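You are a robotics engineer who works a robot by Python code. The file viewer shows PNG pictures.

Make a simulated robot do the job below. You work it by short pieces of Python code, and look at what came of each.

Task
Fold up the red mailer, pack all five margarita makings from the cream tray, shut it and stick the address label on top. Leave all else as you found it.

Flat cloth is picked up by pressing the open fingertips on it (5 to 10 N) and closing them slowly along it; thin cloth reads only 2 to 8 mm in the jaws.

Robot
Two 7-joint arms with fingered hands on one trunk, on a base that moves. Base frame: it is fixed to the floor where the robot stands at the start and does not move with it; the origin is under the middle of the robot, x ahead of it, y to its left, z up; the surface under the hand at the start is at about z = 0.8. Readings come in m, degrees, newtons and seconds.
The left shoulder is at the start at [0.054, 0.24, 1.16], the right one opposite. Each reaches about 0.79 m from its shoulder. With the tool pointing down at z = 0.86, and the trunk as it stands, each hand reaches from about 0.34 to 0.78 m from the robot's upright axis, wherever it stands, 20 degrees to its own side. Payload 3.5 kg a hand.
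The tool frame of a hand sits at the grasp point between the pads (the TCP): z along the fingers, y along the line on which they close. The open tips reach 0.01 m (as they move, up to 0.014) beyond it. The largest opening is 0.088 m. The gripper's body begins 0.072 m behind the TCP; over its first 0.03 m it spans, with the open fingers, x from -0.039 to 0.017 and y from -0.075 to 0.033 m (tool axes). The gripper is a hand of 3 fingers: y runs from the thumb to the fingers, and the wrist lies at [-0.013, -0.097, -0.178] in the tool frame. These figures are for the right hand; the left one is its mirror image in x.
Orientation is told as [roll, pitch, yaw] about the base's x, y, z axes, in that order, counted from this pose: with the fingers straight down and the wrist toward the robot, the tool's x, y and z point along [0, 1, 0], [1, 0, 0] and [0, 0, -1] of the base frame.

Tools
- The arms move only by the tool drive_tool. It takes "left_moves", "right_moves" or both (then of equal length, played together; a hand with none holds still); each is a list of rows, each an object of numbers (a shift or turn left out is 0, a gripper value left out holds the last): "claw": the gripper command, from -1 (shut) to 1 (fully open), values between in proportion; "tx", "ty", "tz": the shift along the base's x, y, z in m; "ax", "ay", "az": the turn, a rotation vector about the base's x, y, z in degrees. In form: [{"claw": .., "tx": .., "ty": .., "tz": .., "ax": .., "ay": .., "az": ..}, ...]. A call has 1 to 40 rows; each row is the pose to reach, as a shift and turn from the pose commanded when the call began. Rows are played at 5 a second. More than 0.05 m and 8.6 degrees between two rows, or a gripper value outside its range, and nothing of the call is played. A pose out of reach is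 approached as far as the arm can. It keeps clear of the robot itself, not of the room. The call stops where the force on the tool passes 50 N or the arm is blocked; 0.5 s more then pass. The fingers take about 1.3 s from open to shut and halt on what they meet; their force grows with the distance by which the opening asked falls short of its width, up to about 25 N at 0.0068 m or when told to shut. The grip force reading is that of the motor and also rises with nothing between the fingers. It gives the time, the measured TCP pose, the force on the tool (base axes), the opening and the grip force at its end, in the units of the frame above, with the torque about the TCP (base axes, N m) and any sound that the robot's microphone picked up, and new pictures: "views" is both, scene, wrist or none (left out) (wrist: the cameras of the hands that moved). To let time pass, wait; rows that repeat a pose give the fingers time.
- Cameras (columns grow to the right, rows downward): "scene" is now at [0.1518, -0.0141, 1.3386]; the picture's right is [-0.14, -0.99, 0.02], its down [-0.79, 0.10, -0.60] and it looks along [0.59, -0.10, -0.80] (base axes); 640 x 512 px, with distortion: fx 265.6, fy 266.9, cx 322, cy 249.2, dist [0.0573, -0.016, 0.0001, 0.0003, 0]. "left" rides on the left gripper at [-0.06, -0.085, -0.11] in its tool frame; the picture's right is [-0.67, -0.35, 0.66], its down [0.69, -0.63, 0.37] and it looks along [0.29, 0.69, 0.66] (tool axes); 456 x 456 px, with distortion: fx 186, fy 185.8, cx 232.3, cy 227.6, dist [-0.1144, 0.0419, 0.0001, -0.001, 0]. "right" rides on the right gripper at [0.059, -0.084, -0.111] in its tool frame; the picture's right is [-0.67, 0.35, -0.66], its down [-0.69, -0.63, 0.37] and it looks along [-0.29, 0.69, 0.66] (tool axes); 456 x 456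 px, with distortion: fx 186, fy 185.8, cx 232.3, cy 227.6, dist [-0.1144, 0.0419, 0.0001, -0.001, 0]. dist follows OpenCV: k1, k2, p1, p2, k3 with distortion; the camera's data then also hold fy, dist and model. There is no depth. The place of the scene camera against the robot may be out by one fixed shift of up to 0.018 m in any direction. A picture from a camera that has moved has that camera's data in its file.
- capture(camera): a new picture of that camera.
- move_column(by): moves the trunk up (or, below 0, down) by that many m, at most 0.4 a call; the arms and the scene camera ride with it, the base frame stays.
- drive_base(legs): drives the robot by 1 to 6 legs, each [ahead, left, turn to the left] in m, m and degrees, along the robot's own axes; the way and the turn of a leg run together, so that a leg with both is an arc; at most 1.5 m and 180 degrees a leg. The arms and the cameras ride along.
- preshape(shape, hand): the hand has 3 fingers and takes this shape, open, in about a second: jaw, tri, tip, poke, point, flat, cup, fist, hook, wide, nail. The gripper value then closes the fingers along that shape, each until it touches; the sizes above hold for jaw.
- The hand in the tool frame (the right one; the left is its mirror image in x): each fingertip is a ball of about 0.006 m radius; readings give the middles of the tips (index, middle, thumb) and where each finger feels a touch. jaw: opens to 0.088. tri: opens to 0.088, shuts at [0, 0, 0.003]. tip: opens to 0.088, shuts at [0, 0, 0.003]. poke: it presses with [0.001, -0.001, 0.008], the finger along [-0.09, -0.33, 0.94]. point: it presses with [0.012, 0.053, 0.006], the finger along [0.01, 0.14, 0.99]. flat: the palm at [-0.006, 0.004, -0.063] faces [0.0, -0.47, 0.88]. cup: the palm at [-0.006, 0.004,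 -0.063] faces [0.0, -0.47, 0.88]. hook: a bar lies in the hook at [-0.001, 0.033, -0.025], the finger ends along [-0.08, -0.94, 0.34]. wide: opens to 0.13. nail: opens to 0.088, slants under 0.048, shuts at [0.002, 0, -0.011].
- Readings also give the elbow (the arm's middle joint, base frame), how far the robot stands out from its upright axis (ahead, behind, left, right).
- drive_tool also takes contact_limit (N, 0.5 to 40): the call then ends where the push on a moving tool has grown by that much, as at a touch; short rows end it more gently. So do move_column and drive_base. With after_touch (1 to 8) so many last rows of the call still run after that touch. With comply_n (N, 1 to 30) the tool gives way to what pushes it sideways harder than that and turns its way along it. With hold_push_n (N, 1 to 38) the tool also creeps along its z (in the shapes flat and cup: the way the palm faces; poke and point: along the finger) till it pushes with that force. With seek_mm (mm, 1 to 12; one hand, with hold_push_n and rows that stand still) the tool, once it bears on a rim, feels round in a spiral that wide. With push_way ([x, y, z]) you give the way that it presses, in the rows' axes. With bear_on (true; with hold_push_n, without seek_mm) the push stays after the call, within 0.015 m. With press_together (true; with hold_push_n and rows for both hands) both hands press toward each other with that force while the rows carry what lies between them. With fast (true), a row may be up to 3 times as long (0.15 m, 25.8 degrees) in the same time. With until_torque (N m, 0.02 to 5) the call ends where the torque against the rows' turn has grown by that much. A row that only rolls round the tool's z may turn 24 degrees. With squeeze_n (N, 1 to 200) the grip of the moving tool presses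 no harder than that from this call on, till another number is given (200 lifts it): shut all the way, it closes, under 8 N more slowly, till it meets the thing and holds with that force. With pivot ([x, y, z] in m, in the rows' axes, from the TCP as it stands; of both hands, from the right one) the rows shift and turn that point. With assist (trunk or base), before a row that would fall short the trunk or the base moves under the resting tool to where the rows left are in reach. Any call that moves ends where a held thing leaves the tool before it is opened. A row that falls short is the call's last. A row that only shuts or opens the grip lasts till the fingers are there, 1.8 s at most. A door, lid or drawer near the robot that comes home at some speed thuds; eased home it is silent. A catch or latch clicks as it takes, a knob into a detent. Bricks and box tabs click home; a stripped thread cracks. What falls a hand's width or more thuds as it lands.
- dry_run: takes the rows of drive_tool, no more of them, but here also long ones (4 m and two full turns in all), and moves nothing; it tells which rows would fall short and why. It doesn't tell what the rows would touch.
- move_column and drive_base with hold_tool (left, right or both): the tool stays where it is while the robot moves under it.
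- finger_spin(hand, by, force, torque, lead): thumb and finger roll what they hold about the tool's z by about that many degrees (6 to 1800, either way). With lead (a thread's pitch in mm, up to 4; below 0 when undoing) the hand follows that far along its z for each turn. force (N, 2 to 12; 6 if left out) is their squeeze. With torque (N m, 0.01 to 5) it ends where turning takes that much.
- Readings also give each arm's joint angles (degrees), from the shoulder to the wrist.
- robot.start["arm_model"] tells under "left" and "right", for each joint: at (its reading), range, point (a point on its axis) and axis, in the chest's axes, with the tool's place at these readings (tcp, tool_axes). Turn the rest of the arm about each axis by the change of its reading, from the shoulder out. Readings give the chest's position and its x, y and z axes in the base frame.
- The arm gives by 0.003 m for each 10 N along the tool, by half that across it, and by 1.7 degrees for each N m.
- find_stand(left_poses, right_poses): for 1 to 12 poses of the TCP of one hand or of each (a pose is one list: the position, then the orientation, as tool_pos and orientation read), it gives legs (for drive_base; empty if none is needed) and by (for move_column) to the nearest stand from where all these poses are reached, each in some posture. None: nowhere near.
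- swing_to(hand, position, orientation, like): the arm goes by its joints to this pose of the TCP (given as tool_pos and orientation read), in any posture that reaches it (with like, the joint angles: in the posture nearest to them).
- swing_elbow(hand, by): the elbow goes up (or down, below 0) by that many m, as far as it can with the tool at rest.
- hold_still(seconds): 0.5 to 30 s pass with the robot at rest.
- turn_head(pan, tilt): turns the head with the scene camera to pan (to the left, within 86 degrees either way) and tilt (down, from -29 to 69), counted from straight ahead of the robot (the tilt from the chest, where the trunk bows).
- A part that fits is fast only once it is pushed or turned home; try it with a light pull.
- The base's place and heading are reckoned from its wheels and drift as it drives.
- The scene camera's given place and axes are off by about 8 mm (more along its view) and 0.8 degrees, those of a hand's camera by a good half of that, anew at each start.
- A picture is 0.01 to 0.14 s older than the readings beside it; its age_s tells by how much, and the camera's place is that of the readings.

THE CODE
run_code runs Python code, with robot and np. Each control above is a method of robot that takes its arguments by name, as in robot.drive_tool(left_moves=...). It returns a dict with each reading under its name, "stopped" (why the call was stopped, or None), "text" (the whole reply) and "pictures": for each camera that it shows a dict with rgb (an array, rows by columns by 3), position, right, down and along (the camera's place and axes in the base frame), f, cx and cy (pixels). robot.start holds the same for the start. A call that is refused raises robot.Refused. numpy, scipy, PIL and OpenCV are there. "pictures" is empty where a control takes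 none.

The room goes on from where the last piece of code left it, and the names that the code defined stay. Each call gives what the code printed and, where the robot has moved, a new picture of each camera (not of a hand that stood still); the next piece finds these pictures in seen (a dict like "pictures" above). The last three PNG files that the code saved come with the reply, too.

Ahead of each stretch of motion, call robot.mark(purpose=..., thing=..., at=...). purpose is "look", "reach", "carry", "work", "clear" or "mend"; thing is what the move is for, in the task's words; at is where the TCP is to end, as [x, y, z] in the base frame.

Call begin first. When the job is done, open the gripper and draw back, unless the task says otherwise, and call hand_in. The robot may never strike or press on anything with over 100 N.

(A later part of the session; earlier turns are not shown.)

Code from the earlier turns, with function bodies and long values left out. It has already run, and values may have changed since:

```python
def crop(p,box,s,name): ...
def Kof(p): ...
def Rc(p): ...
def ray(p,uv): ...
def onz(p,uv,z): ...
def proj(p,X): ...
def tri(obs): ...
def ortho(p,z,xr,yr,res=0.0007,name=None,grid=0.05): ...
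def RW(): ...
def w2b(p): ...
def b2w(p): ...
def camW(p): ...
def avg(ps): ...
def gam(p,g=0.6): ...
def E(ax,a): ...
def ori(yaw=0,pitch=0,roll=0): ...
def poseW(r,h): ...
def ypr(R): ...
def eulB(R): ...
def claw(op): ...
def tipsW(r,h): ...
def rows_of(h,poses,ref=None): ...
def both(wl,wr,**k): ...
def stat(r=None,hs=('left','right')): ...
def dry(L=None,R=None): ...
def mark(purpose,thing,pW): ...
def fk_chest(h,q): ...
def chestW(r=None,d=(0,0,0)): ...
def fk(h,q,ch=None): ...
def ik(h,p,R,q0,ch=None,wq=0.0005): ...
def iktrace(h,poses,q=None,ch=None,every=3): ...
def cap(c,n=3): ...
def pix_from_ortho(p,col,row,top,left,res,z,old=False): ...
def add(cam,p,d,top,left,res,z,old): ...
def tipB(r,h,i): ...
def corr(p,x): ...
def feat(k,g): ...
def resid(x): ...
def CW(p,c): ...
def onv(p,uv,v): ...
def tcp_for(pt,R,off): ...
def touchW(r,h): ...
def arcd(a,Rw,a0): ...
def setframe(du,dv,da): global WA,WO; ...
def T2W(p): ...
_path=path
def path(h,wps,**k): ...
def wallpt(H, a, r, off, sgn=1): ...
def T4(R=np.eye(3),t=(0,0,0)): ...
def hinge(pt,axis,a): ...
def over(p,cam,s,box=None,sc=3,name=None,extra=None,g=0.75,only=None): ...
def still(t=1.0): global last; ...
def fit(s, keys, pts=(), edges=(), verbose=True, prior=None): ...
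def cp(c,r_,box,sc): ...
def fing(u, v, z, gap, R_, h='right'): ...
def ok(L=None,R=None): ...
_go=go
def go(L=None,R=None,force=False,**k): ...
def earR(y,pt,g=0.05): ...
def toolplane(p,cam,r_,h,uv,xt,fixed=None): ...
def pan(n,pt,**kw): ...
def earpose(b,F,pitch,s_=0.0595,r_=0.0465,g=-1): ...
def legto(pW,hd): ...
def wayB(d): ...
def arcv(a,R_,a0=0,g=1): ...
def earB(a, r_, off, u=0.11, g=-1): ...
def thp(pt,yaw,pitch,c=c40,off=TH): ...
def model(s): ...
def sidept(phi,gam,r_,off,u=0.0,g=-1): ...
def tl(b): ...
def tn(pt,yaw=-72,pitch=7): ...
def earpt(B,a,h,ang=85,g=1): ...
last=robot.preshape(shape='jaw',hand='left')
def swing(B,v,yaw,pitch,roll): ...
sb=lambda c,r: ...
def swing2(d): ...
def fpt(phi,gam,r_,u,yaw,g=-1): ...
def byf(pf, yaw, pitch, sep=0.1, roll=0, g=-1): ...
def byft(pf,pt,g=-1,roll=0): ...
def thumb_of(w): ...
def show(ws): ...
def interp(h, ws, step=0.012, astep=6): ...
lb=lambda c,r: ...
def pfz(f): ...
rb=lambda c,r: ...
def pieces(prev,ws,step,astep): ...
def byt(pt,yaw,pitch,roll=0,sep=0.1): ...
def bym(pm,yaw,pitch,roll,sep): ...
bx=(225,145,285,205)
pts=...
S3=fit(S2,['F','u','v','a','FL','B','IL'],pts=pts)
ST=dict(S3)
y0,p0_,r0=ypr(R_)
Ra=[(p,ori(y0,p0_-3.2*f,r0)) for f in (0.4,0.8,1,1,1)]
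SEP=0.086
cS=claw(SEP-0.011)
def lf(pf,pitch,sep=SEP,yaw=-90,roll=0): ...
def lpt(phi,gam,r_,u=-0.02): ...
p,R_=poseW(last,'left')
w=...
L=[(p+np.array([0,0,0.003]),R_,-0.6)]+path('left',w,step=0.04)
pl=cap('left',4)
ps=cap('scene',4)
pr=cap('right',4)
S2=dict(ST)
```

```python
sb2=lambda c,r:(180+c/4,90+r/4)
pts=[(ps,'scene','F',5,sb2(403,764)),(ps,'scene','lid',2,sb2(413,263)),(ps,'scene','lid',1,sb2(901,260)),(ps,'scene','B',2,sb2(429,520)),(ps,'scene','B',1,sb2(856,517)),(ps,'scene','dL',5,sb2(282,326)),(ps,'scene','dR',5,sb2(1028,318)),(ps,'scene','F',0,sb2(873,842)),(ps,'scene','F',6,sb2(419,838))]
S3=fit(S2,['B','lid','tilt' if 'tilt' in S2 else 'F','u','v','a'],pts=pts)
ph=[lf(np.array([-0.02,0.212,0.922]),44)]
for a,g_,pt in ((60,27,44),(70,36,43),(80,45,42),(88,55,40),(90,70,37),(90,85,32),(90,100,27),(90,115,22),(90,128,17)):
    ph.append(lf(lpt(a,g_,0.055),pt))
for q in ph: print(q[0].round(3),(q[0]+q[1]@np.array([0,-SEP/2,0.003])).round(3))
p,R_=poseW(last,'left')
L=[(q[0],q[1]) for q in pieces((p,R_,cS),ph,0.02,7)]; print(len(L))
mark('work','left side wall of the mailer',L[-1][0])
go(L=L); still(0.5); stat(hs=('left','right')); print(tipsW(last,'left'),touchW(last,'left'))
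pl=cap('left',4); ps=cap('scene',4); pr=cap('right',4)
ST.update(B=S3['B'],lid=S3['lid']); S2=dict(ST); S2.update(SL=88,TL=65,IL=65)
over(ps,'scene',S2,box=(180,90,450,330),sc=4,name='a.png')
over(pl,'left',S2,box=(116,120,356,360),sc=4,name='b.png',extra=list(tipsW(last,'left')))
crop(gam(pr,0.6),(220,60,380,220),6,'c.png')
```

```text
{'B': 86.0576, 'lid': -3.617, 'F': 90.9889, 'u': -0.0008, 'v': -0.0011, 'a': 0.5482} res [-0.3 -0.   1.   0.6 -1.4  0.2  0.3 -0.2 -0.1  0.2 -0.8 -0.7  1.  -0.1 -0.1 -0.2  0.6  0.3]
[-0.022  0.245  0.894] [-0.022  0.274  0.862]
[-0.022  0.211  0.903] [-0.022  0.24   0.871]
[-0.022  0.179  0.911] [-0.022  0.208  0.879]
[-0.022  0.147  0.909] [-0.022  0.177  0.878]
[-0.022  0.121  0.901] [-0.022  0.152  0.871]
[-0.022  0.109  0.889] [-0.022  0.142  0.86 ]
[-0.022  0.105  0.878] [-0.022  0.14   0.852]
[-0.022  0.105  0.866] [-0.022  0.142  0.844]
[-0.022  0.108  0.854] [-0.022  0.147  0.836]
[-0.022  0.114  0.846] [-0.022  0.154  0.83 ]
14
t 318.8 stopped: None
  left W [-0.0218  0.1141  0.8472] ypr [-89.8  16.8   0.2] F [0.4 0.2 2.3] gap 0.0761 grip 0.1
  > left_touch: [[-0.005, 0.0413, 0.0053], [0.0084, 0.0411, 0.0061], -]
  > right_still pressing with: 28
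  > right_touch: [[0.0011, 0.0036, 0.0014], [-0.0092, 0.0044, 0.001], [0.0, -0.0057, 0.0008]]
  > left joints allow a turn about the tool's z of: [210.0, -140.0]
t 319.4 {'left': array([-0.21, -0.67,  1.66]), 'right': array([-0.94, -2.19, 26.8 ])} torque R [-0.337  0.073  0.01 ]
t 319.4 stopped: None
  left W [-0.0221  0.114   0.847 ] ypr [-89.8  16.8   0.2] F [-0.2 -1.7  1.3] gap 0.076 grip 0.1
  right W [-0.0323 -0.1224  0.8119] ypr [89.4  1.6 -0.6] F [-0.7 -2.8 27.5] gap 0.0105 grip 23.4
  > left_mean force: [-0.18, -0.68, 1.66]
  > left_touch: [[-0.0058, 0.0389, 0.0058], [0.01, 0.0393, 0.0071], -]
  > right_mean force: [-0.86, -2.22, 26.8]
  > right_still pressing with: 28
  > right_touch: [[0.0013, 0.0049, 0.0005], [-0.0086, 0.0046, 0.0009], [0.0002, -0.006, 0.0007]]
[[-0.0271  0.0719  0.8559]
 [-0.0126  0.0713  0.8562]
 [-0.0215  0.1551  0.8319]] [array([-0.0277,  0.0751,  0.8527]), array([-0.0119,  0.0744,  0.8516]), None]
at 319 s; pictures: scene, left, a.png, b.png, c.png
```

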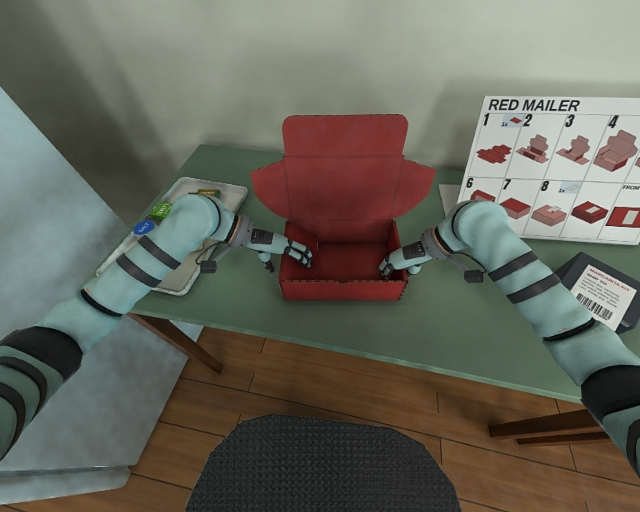

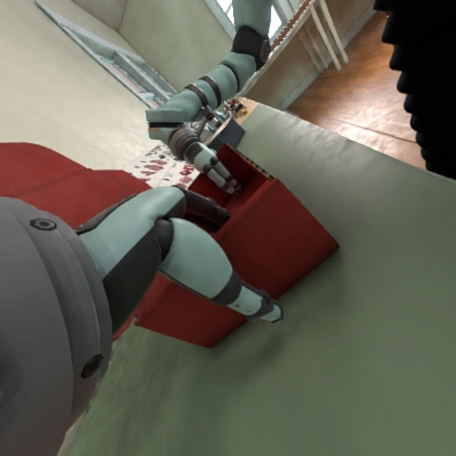

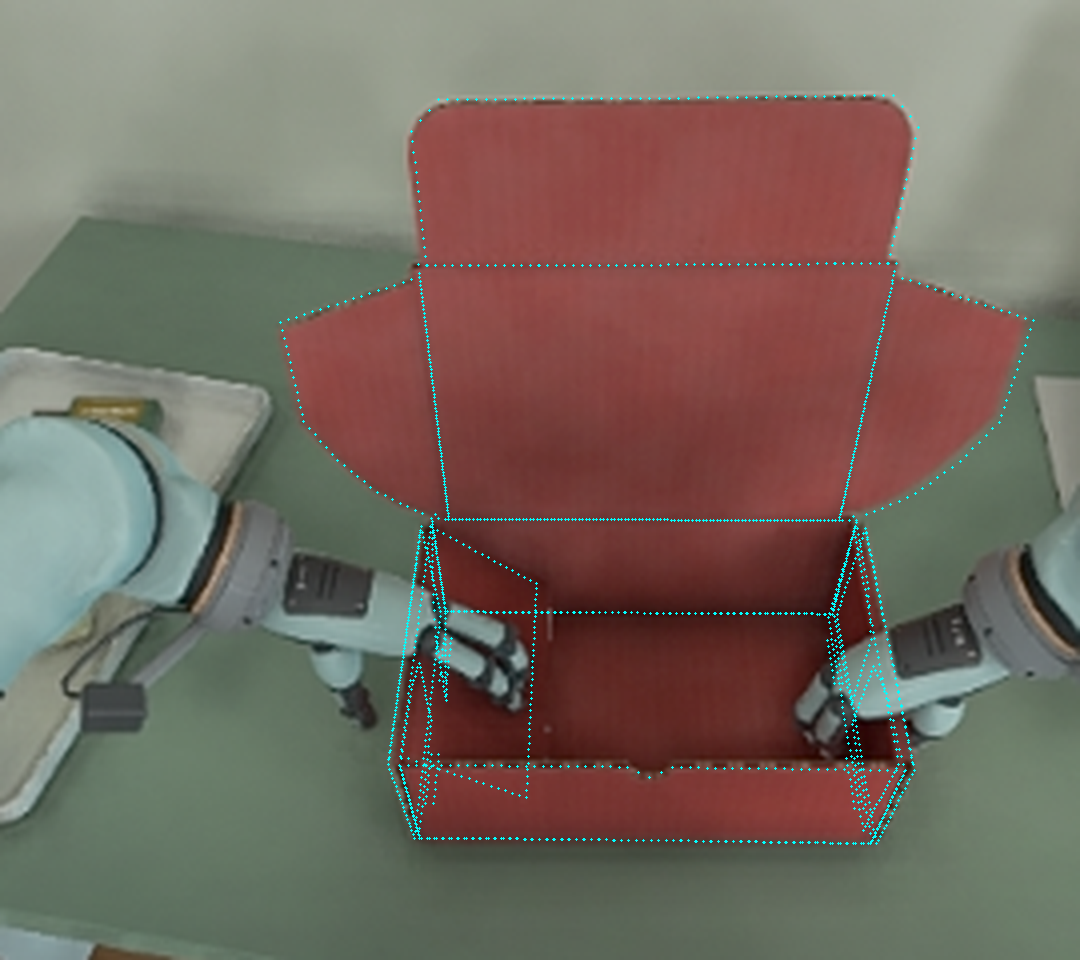

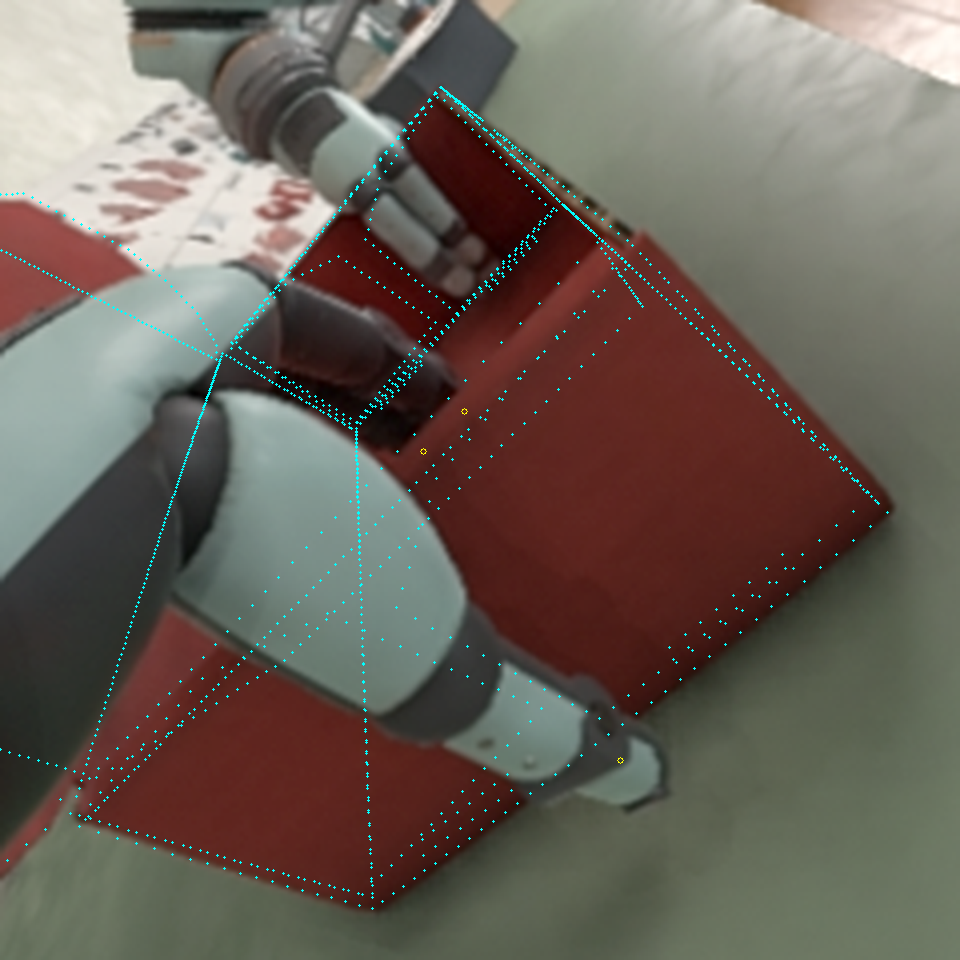

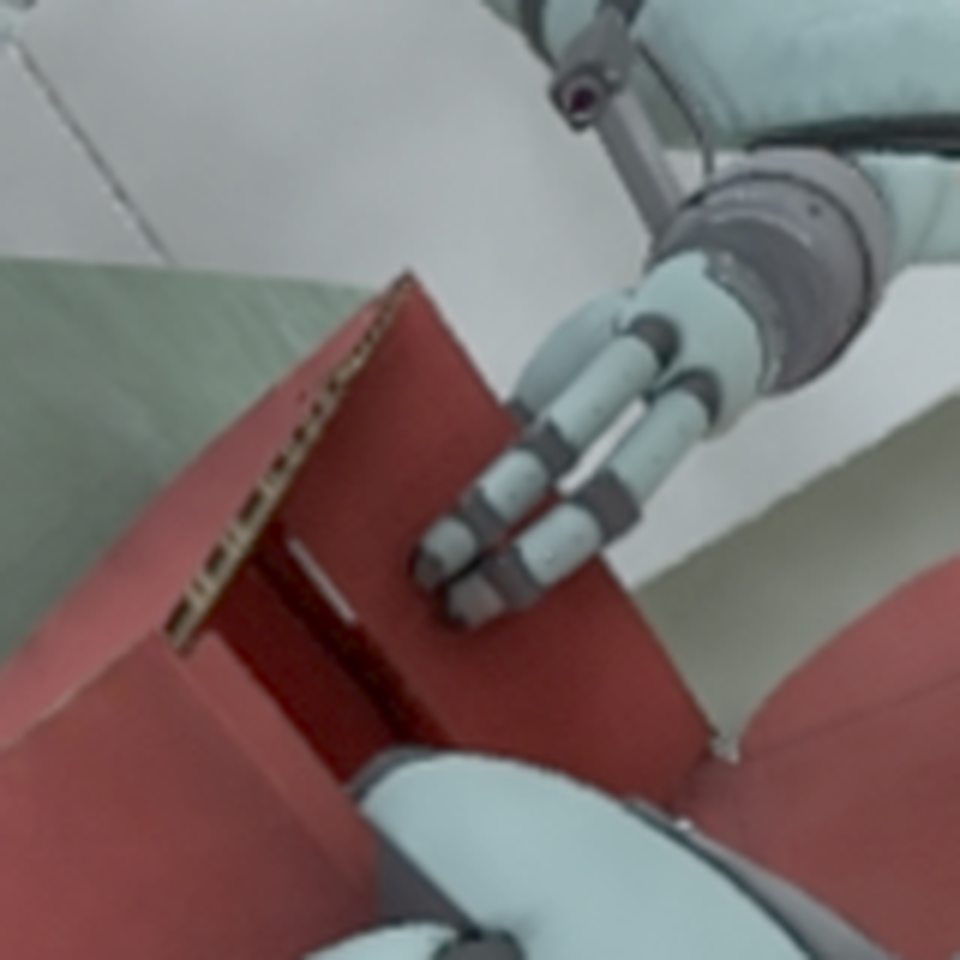

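```python
p,R_=poseW(last,'left')
a1=lf(lpt(90.5,140,0.055),14); a2=lf(lpt(90.5,152,0.055),11)
L=[(q[0],q[1],None) for q in pieces((p,R_,cS),[a1,a2],0.008,7)]
print(a2[0])
for v_,z_,pt,c in ((0.130,0.829,11,0.3),(0.127,0.828,10,0.0),(0.124,0.827,9,-0.3),(0.122,0.826,8,-0.55),(0.122,0.825,6,-1)):
    L.append((np.array([-0.022,v_,z_]),ori(-90,pt),c))
L.append((L[-1][0],L[-1][1],-1))
mark('work','left side wall of the mailer',L[-1][0])
go(L=L,squeeze_n=14); still(0.5); stat(hs=('left','right')); print(tipsW(last,'left'),touchW(last,'left'))
pl=cap('left',4); ps=cap('scene',4); pr=cap('right',4)
S2=dict(ST); S2.update(SL=90,TL=85,IL=93)
over(ps,'scene',S2,box=(180,90,450,330),sc=4,name='a.png')
crop(gam(pl,0.6),(116,120,356,360),4,'b.png')
crop(gam(pr,0.6),(220,60,380,220),6,'c.png')
```

```text
[-0.022   0.1292  0.8315]
t 321.9 stopped: None
  left W [-0.022   0.1215  0.8252] ypr [-89.8   6.2  -0.1] F [-0.2 -1.9  1.5] gap 0.0538 grip 0.0
  > left_touch: [[-0.0053, 0.0402, 0.0047], -, -]
  > right_still pressing with: 28
  > right_touch: [[0.001, 0.0042, 0.0007], [-0.009, 0.0041, 0.0013], [0.0, -0.0058, 0.0015]]
  > left joints allow a turn about the tool's z of: [210.0, -140.0]
t 322.5 {'left': array([ 0.06, -0.66,  1.54]), 'right': array([-1.46, -2.09, 27.06])} torque R [-0.349  0.043 -0.03 ]
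t 322.5 stopped: None
  left W [-0.022   0.1215  0.8252] ypr [-89.8   6.2  -0.2] F [ 0.4 -0.1  1.6] gap 0.05 grip 0.0
  right W [-0.0322 -0.1224  0.8119] ypr [89.4  1.6 -0.6] F [-0.9 -2.4 26.4] gap 0.0105 grip 23.7
  > left_mean force: [0.09, -0.66, 1.54]
  > left_touch: [[-0.0049, 0.0406, 0.0048], -, -]
  > right_mean force: [-1.38, -2.14, 27.06]
  > right_still pressing with: 28
  > right_touch: [[0.0005, 0.0041, 0.001], [-0.0094, 0.0046, 0.0009], [-0.0002, -0.0056, 0.0003]]
[[-0.0272  0.0777  0.8268]
 [-0.0123  0.0763  0.8265]
 [-0.0222  0.1372  0.8211]] [array([-0.0268,  0.0806,  0.8248]), None, None]
at 324 s; pictures: scene, left, a.png, b.png, c.png
```

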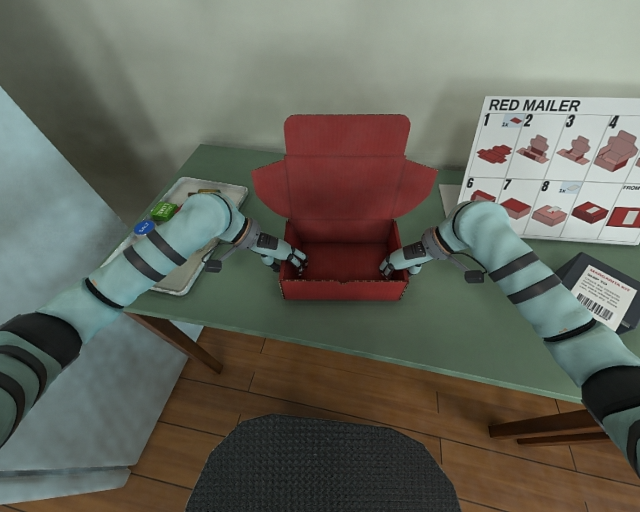

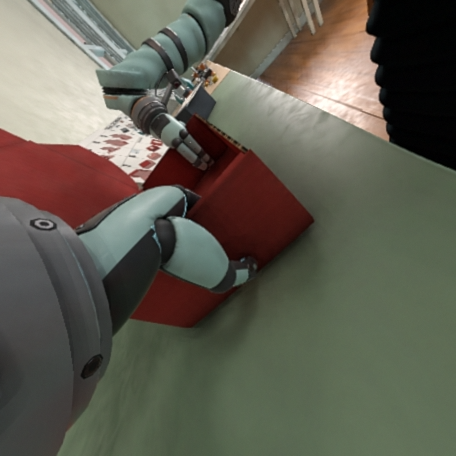

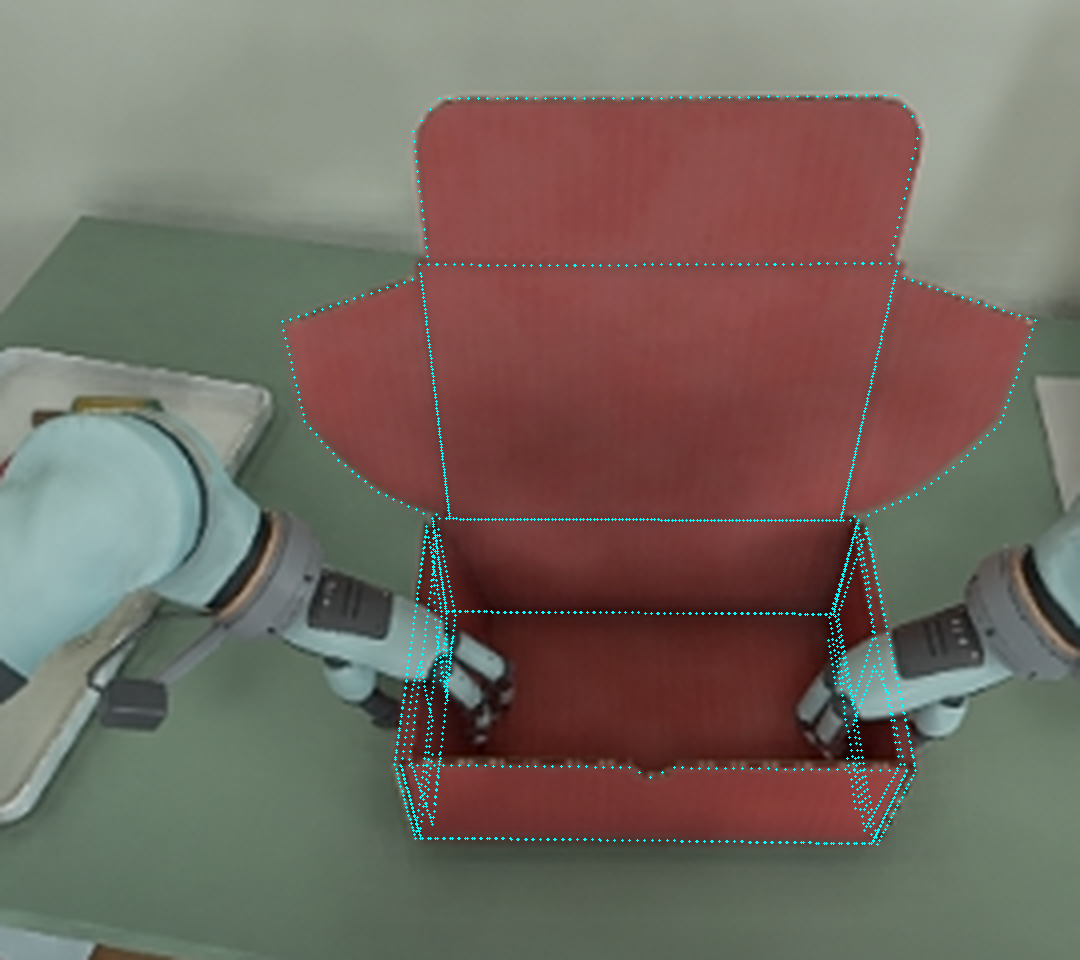

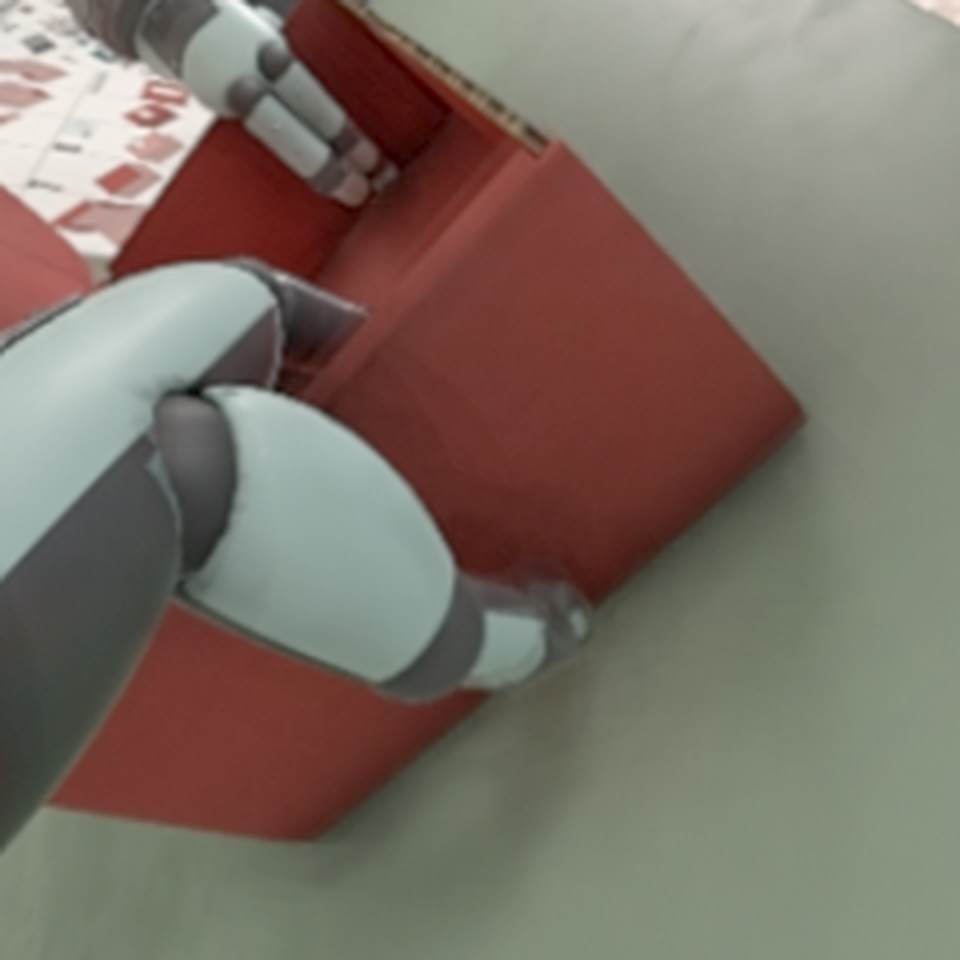

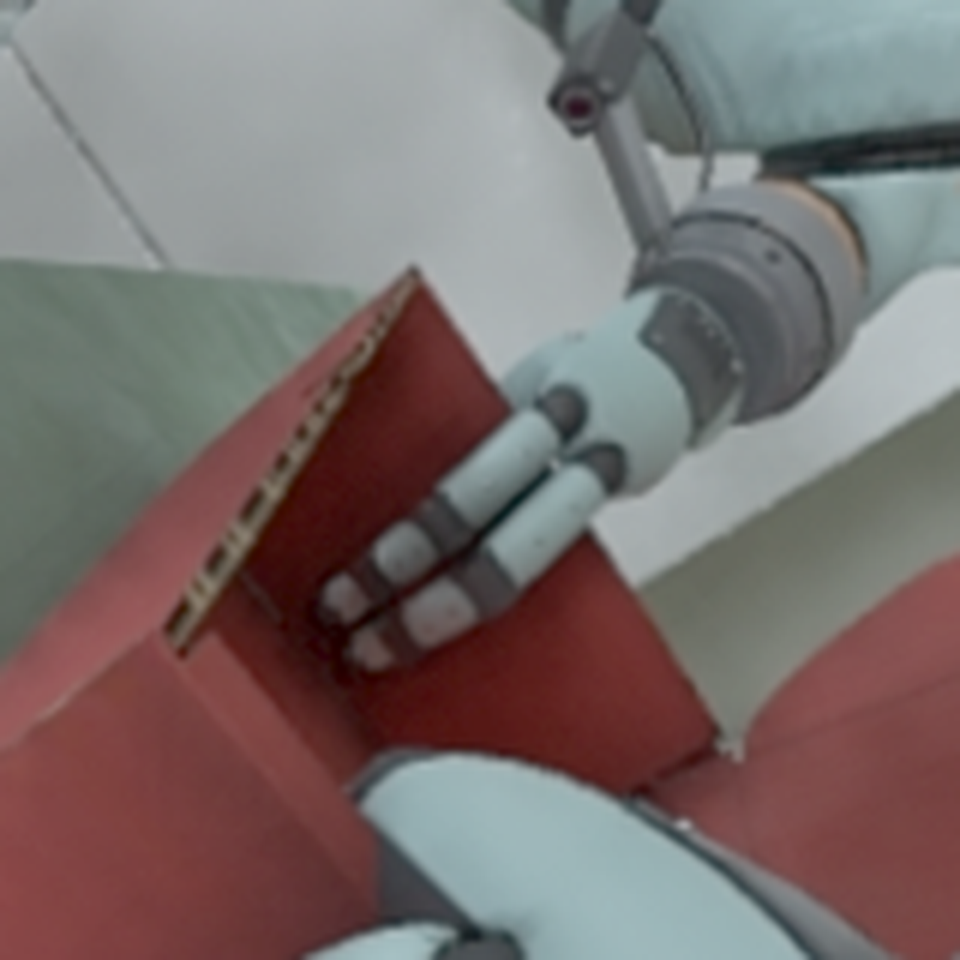

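```python
still(1.0); stat(hs=('left',)); print(tipsW(last,'left'),touchW(last,'left'),last['left_fingertips'])
```

```text
t 324.9 {'left': array([-0.05,  7.07,  0.82]), 'right': array([-1.28, -5.44, 26.63])} torque R [-0.228  0.049  0.   ]
t 324.9 stopped: None
  left W [-0.022   0.1241  0.8257] ypr [-89.9   5.9  -0.1] F [0.1 8.1 0.6] gap 0.0293 grip 14.3
  > left_mean force: [-0.32, 7.06, 0.82]
  > left_touch: [[-0.0051, 0.0236, 0.0044], -, [-0.0012, -0.0014, 0.0027]]
  > right_mean force: [-1.07, -5.48, 26.63]
  > right_still pressing with: 28
  > right_touch: [[0.0008, 0.0041, 0.001], [-0.0093, 0.0037, 0.0016], [-0.0001, -0.0062, 0.001]]
[[-0.0271  0.0958  0.8255]
 [-0.0126  0.0932  0.8253]
 [-0.0225  0.1298  0.8238]] [array([-0.0271,  0.1002,  0.8238]), None, array([-0.0232,  0.1253,  0.8229])] [[-0.0052, 0.0282, 0.0031], [0.0093, 0.0308, 0.0036], [-0.0005, -0.0058, 0.0013]]
at 325 s; pictures: scene, left
```

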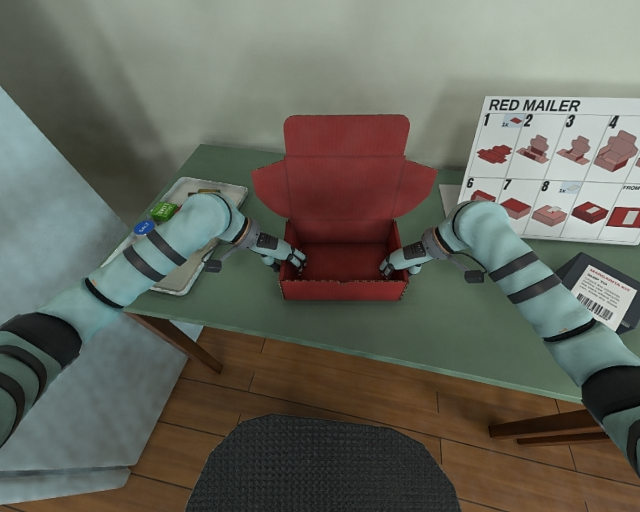

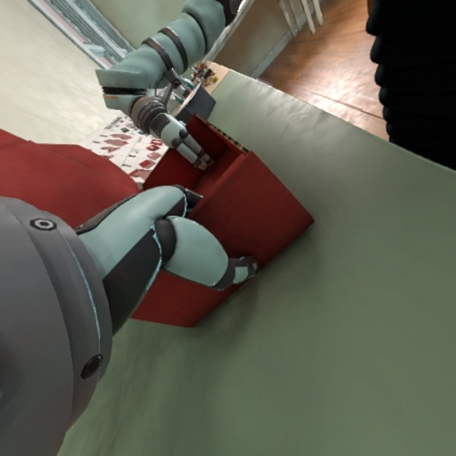

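```python
p,R_=poseW(last,'left')
L=[(p+np.array([0,0.0045*f,0]),R_,-1) for f in (0.5,1,1,1)]
mark('work','left side wall of the mailer',L[-1][0])
go(L=L,squeeze_n=24); still(0.6); stat(hs=('left',)); print(tipsW(last,'left'),touchW(last,'left'),last['left_fingertips'])
pl=cap('left',4); ps=cap('scene',4); pr=cap('right',4)
crop(gam(ps,0.55),(265,205,345,310),9,'a.png')
crop(gam(pl,0.6),(116,120,356,360),4,'b.png')
crop(gam(pr,0.6),(220,60,380,220),6,'c.png')
```

```text
t 326.0 stopped: None
  left W [-0.0226  0.1297  0.8248] ypr [-89.8   6.1  -0.2] F [0.4 9.2 0.6] gap 0.0225 grip 23.9
  > left_mean force: [0.22, 8.61, 1.12]
  > left_touch: [[-0.0041, 0.0213, 0.0039], [0.0086, 0.0208, 0.0015], [0.0, 0.0021, 0.001]]
  > right_mean force: [-1.32, -6.12, 26.03]
  > right_still pressing with: 28
  > right_touch: [[0.0007, 0.0041, 0.0009], [-0.0093, 0.004, 0.0012], [-0.0001, -0.0058, 0.0011]]
  > left joints allow a turn about the tool's z of: [210.0, -140.0]
t 326.7 {'left': array([0.66, 9.56, 0.99]), 'right': array([-1.13, -6.17, 26.78])} torque R [-0.228  0.049  0.   ]
t 326.7 stopped: None
  left W [-0.0226  0.1297  0.8248] ypr [-89.8   6.   -0.2] F [0.7 9.1 1.8] gap 0.0218 grip 23.8
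  > left_mean force: [0.3, 9.58, 0.99]
  > left_touch: [[-0.004, 0.0212, 0.003], [0.0088, 0.0197, 0.0035], [0.0001, 0.0018, 0.0007]]
  > right_mean force: [-0.9, -6.21, 26.78]
  > right_still pressing with: 28
  > right_touch: [[0.0008, 0.0043, 0.0013], [-0.0086, 0.0035, 0.0007], [0.0, -0.0054, 0.0015]]
[[-0.0266  0.1058  0.8232]
 [-0.0135  0.1049  0.826 ]
 [-0.0233  0.1314  0.8237]] [array([-0.0265,  0.1083,  0.824 ]), array([-0.0137,  0.1097,  0.8233]), array([-0.0225,  0.1278,  0.8243])] [[-0.0041, 0.0236, 0.0041], [0.009, 0.0248, 0.0014], [-0.0007, -0.0018, 0.0009]]
at 327 s; pictures: scene, left, a.png, b.png, c.png
```

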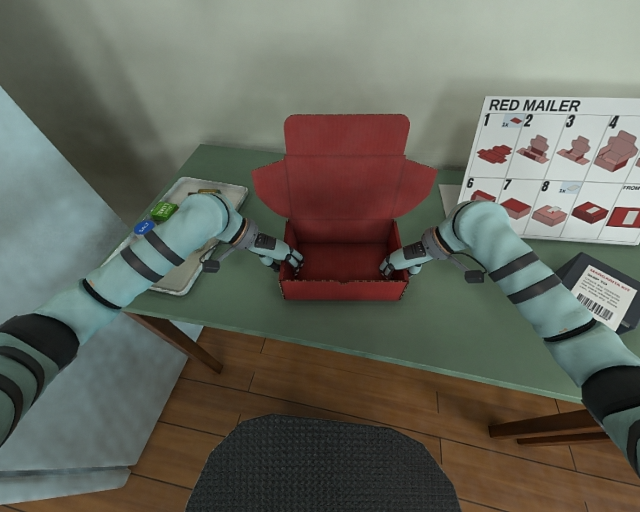

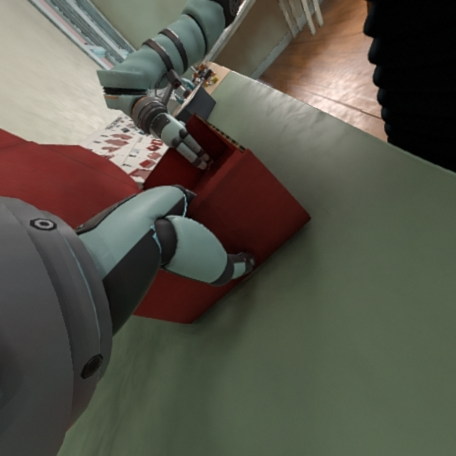

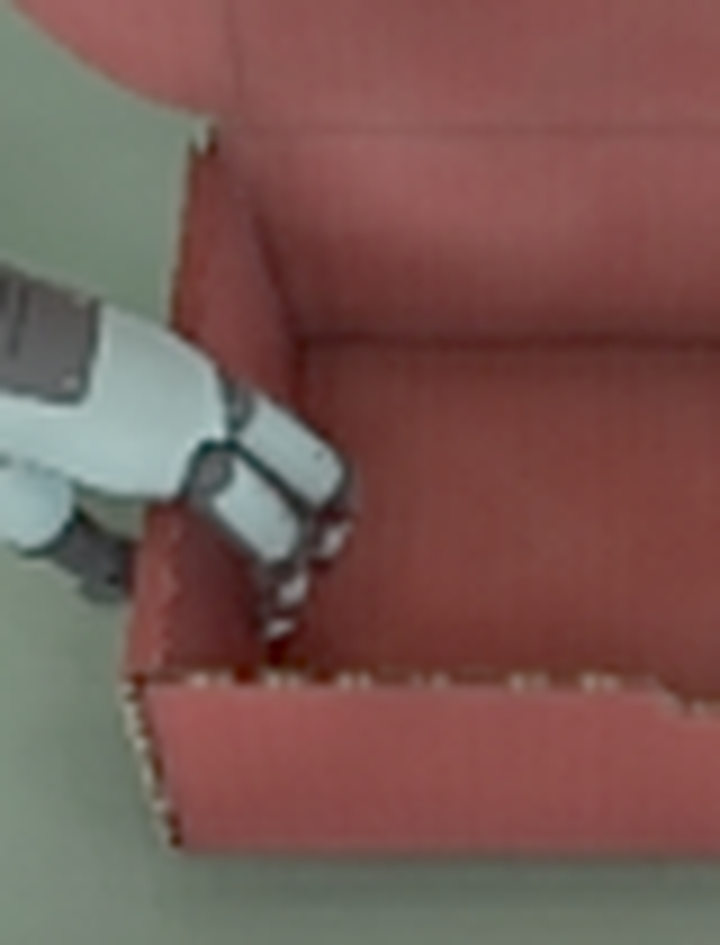

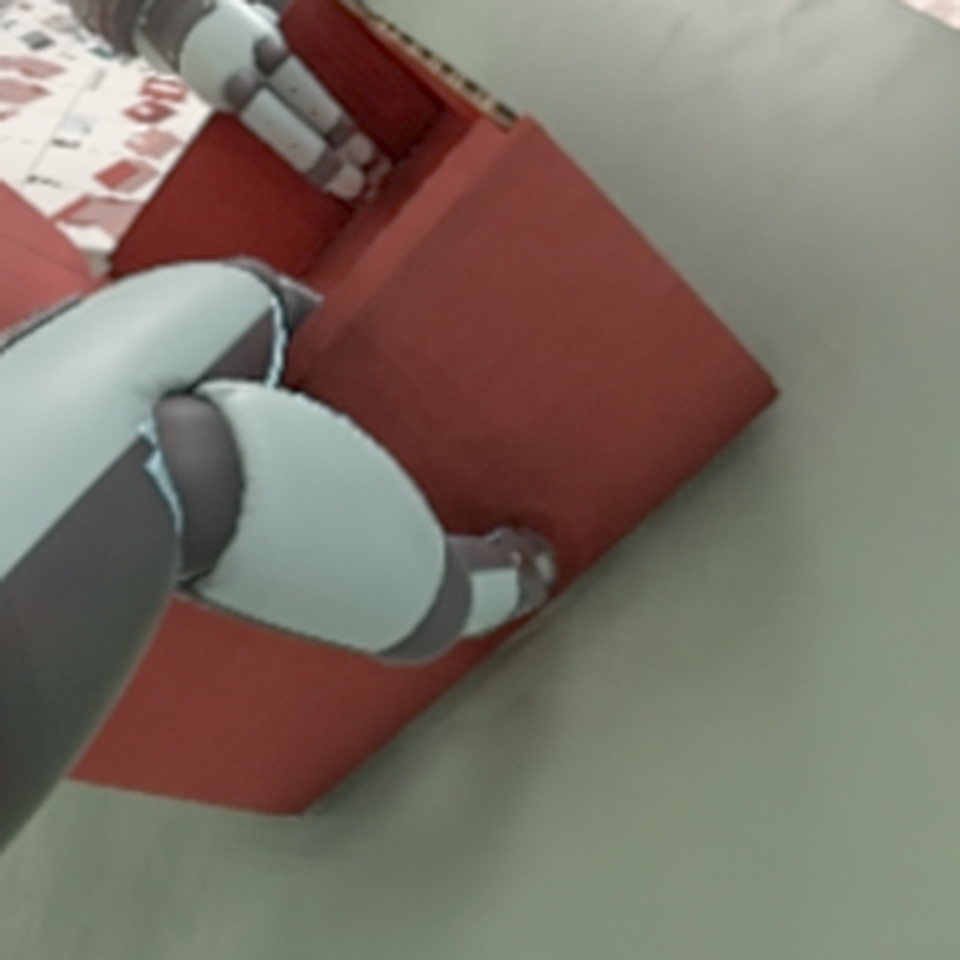

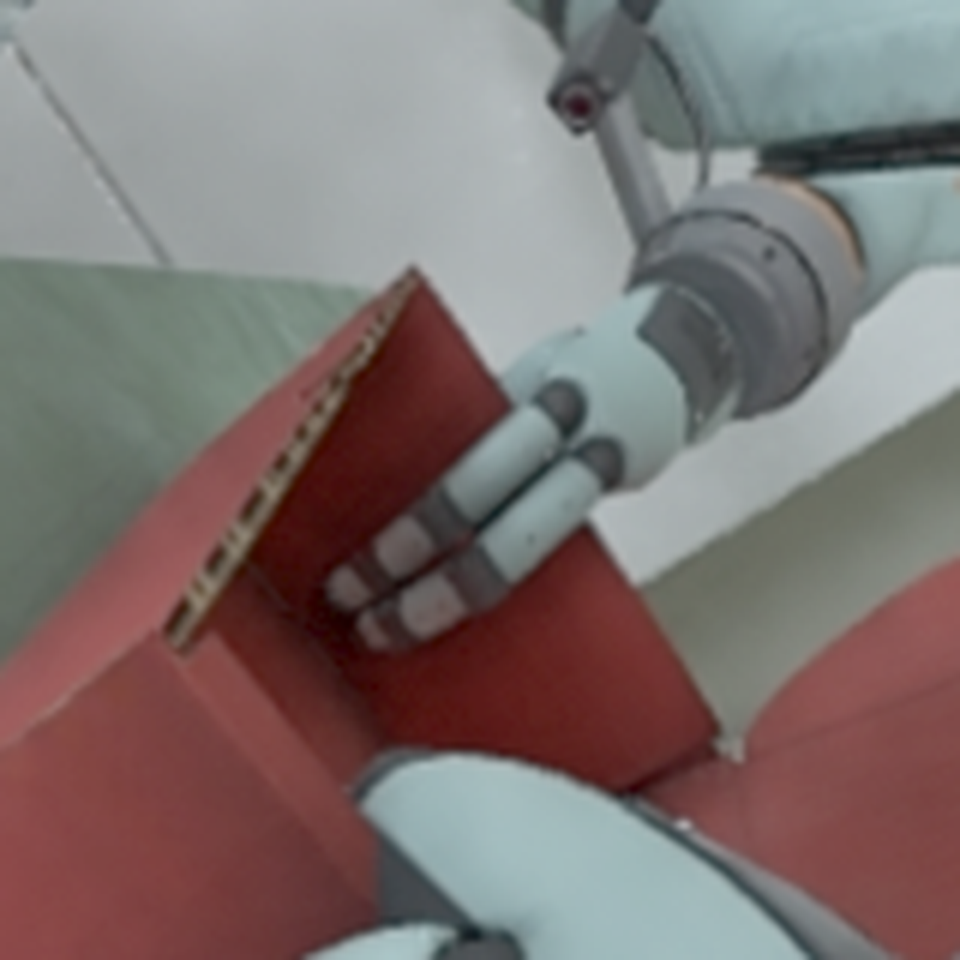

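```python
import inspect
stat()
```

```text
t 326.7 stopped: None
  left W [-0.0226  0.1297  0.8248] ypr [-89.8   6.   -0.2] F [0.7 9.1 1.8] gap 0.0218 grip 23.8
  right W [-0.0322 -0.1224  0.8117] ypr [89.4  1.9 -0.6] F [-1.7 -6.3 26.3] gap 0.0105 grip 24.5
  > left_mean force: [0.3, 9.58, 0.99]
  > left_touch: [[-0.004, 0.0212, 0.003], [0.0088, 0.0197, 0.0035], [0.0001, 0.0018, 0.0007]]
  > right_mean force: [-0.9, -6.21, 26.78]
  > right_still pressing with: 28
  > right_touch: [[0.0008, 0.0043, 0.0013], [-0.0086, 0.0035, 0.0007], [0.0, -0.0054, 0.0015]]
at 327 s; pictures: none, as the robot has not moved
```

```python
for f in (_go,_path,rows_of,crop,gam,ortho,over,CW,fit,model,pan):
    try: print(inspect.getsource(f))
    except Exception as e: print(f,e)
ps=cap('scene',4); pl=cap('left',4)
crop(gam(ps,0.8),(0,0,640,512),2,'s.png'); crop(gam(pl,0.7),(0,0,456,456),2.4,'l.png')
print(ST)
```

```text
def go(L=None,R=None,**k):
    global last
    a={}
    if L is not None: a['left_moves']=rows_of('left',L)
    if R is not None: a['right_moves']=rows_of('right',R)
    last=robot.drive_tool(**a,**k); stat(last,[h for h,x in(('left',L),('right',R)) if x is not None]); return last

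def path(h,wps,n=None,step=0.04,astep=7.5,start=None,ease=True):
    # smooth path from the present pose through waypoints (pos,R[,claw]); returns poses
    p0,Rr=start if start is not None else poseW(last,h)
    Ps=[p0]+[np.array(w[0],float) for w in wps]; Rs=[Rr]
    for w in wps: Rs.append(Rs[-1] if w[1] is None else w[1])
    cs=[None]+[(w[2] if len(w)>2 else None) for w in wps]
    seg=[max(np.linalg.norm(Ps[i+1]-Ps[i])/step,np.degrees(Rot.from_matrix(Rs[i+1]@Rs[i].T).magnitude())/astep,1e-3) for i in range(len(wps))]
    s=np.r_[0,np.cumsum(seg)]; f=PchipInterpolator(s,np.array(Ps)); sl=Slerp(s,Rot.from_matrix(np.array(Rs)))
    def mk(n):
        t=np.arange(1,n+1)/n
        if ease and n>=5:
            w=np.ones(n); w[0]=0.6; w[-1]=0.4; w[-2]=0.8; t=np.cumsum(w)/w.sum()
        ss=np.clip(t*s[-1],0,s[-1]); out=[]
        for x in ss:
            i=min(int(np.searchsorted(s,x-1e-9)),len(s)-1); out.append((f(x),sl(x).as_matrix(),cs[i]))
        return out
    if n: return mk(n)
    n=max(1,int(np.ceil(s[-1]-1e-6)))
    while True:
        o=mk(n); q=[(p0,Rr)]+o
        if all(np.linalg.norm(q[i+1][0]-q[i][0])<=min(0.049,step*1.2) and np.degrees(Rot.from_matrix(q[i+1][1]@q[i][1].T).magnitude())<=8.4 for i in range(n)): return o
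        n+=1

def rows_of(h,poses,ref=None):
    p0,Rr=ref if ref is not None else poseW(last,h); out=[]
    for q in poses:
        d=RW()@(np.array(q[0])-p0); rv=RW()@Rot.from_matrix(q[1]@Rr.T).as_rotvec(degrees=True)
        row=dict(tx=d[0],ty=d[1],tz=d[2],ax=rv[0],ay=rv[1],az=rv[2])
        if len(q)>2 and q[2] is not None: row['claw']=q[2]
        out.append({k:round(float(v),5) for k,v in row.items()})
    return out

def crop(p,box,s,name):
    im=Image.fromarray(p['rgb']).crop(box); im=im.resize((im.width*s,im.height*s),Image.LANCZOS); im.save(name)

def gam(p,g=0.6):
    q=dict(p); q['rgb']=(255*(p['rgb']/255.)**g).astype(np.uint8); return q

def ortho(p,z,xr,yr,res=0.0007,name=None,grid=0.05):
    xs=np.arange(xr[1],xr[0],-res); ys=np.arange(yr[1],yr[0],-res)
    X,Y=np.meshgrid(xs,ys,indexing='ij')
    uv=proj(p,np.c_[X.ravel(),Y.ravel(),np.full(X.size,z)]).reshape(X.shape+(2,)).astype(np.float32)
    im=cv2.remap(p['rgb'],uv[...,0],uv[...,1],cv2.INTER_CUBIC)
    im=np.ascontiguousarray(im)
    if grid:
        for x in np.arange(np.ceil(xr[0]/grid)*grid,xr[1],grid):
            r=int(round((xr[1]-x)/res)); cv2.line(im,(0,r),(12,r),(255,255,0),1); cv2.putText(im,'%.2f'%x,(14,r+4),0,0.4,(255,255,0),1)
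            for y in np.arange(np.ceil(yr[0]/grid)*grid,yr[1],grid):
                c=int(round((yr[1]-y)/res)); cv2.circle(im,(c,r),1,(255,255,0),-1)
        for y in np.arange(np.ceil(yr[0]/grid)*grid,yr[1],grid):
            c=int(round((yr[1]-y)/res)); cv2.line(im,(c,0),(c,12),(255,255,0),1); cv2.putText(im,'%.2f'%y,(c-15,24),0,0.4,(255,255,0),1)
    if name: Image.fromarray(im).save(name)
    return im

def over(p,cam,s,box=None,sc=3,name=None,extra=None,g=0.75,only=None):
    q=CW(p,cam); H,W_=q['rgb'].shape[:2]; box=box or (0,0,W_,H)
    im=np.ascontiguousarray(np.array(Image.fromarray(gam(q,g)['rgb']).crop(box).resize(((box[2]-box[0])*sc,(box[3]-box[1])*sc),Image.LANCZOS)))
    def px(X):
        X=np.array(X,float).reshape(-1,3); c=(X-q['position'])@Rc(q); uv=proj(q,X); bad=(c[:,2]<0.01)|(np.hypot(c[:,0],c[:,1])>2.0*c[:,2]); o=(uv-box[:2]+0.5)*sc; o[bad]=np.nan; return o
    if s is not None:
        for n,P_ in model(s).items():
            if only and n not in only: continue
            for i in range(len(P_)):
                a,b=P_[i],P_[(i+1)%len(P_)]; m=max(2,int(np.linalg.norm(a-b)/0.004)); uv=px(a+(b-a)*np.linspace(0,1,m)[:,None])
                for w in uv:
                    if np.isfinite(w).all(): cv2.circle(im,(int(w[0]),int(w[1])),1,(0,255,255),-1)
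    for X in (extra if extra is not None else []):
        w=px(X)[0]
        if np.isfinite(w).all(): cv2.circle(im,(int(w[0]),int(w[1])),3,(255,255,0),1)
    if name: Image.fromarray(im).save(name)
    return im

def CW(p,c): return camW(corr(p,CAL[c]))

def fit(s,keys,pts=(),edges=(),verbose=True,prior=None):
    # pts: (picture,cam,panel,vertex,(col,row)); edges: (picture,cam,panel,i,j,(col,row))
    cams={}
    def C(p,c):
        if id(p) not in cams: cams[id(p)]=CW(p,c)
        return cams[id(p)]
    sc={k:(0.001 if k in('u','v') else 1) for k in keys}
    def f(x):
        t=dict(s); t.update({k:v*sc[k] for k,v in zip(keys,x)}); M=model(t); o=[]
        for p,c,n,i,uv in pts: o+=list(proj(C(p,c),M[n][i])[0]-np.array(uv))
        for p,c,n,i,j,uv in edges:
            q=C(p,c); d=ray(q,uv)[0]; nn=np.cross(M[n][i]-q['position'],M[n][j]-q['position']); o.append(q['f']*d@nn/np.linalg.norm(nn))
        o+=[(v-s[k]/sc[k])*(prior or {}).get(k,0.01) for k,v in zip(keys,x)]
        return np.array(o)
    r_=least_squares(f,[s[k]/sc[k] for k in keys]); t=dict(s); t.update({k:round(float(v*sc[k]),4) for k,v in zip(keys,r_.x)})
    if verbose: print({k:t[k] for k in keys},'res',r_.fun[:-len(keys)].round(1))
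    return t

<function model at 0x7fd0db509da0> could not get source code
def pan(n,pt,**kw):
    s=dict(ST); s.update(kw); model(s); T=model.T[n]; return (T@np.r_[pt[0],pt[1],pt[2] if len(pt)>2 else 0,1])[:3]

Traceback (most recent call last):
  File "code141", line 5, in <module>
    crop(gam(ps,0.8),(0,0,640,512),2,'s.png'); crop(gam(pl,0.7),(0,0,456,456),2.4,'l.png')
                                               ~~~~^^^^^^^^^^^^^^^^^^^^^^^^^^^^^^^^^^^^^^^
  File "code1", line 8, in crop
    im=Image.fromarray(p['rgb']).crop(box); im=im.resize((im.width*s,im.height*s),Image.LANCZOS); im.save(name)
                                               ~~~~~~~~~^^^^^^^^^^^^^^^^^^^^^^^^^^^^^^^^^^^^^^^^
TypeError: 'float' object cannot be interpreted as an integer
at 327 s; pictures: s.png
```

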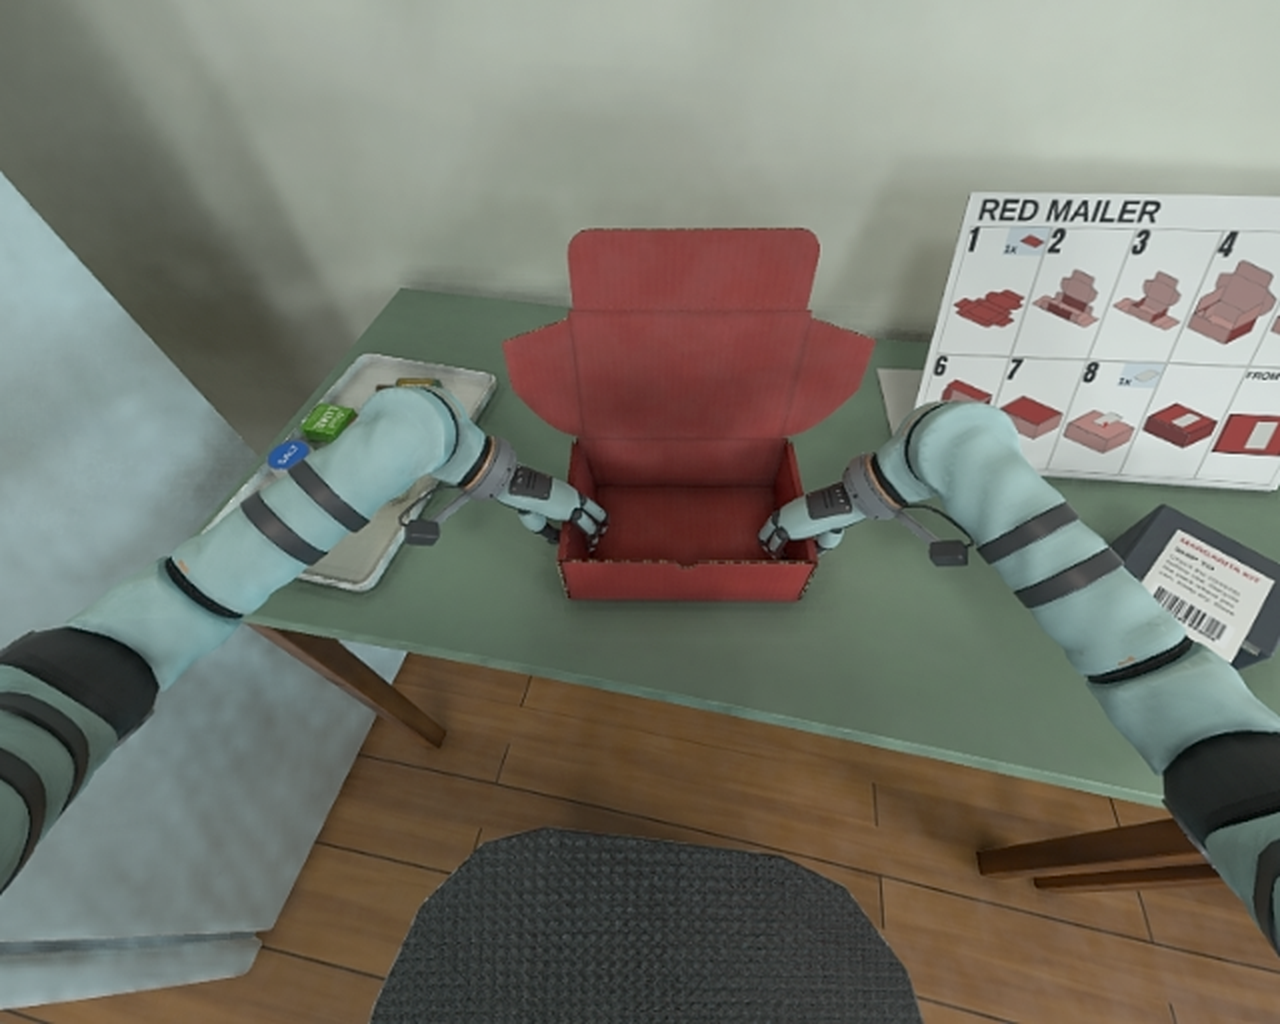

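```python
crop(gam(pl,0.7),(0,0,456,456),3,'l.png'); crop(gam(ps,0.7),(250,200,350,310),10,'s.png')
print(ST); print(touchW(last,'left'), tipsW(last,'left'), tipsW(last,'right'))
```

```text
{'u': 0, 'v': 0, 'a': 0, 'F': 89.8877, 'B': 86.0576, 'lid': -3.617, 'tuck': 0, 'dL': 0, 'dR': 0, 'FL': 89.5871, 'FR': 90, 'BL': 96, 'BR': 90, 'SL': 51, 'SR': 89, 'TL': 10, 'TR': 87, 'IL': 9.056, 'IR': 93}
[array([-0.0265,  0.1083,  0.824 ]), array([-0.0137,  0.1097,  0.8233]), array([-0.0225,  0.1278,  0.8243])] [[-0.0266  0.1058  0.8232]
 [-0.0135  0.1049  0.826 ]
 [-0.0233  0.1314  0.8237]] [[-0.0333 -0.1154  0.8114]
 [-0.0232 -0.1145  0.8114]
 [-0.0325 -0.1307  0.8103]]
at 327 s; pictures: l.png, s.png
```

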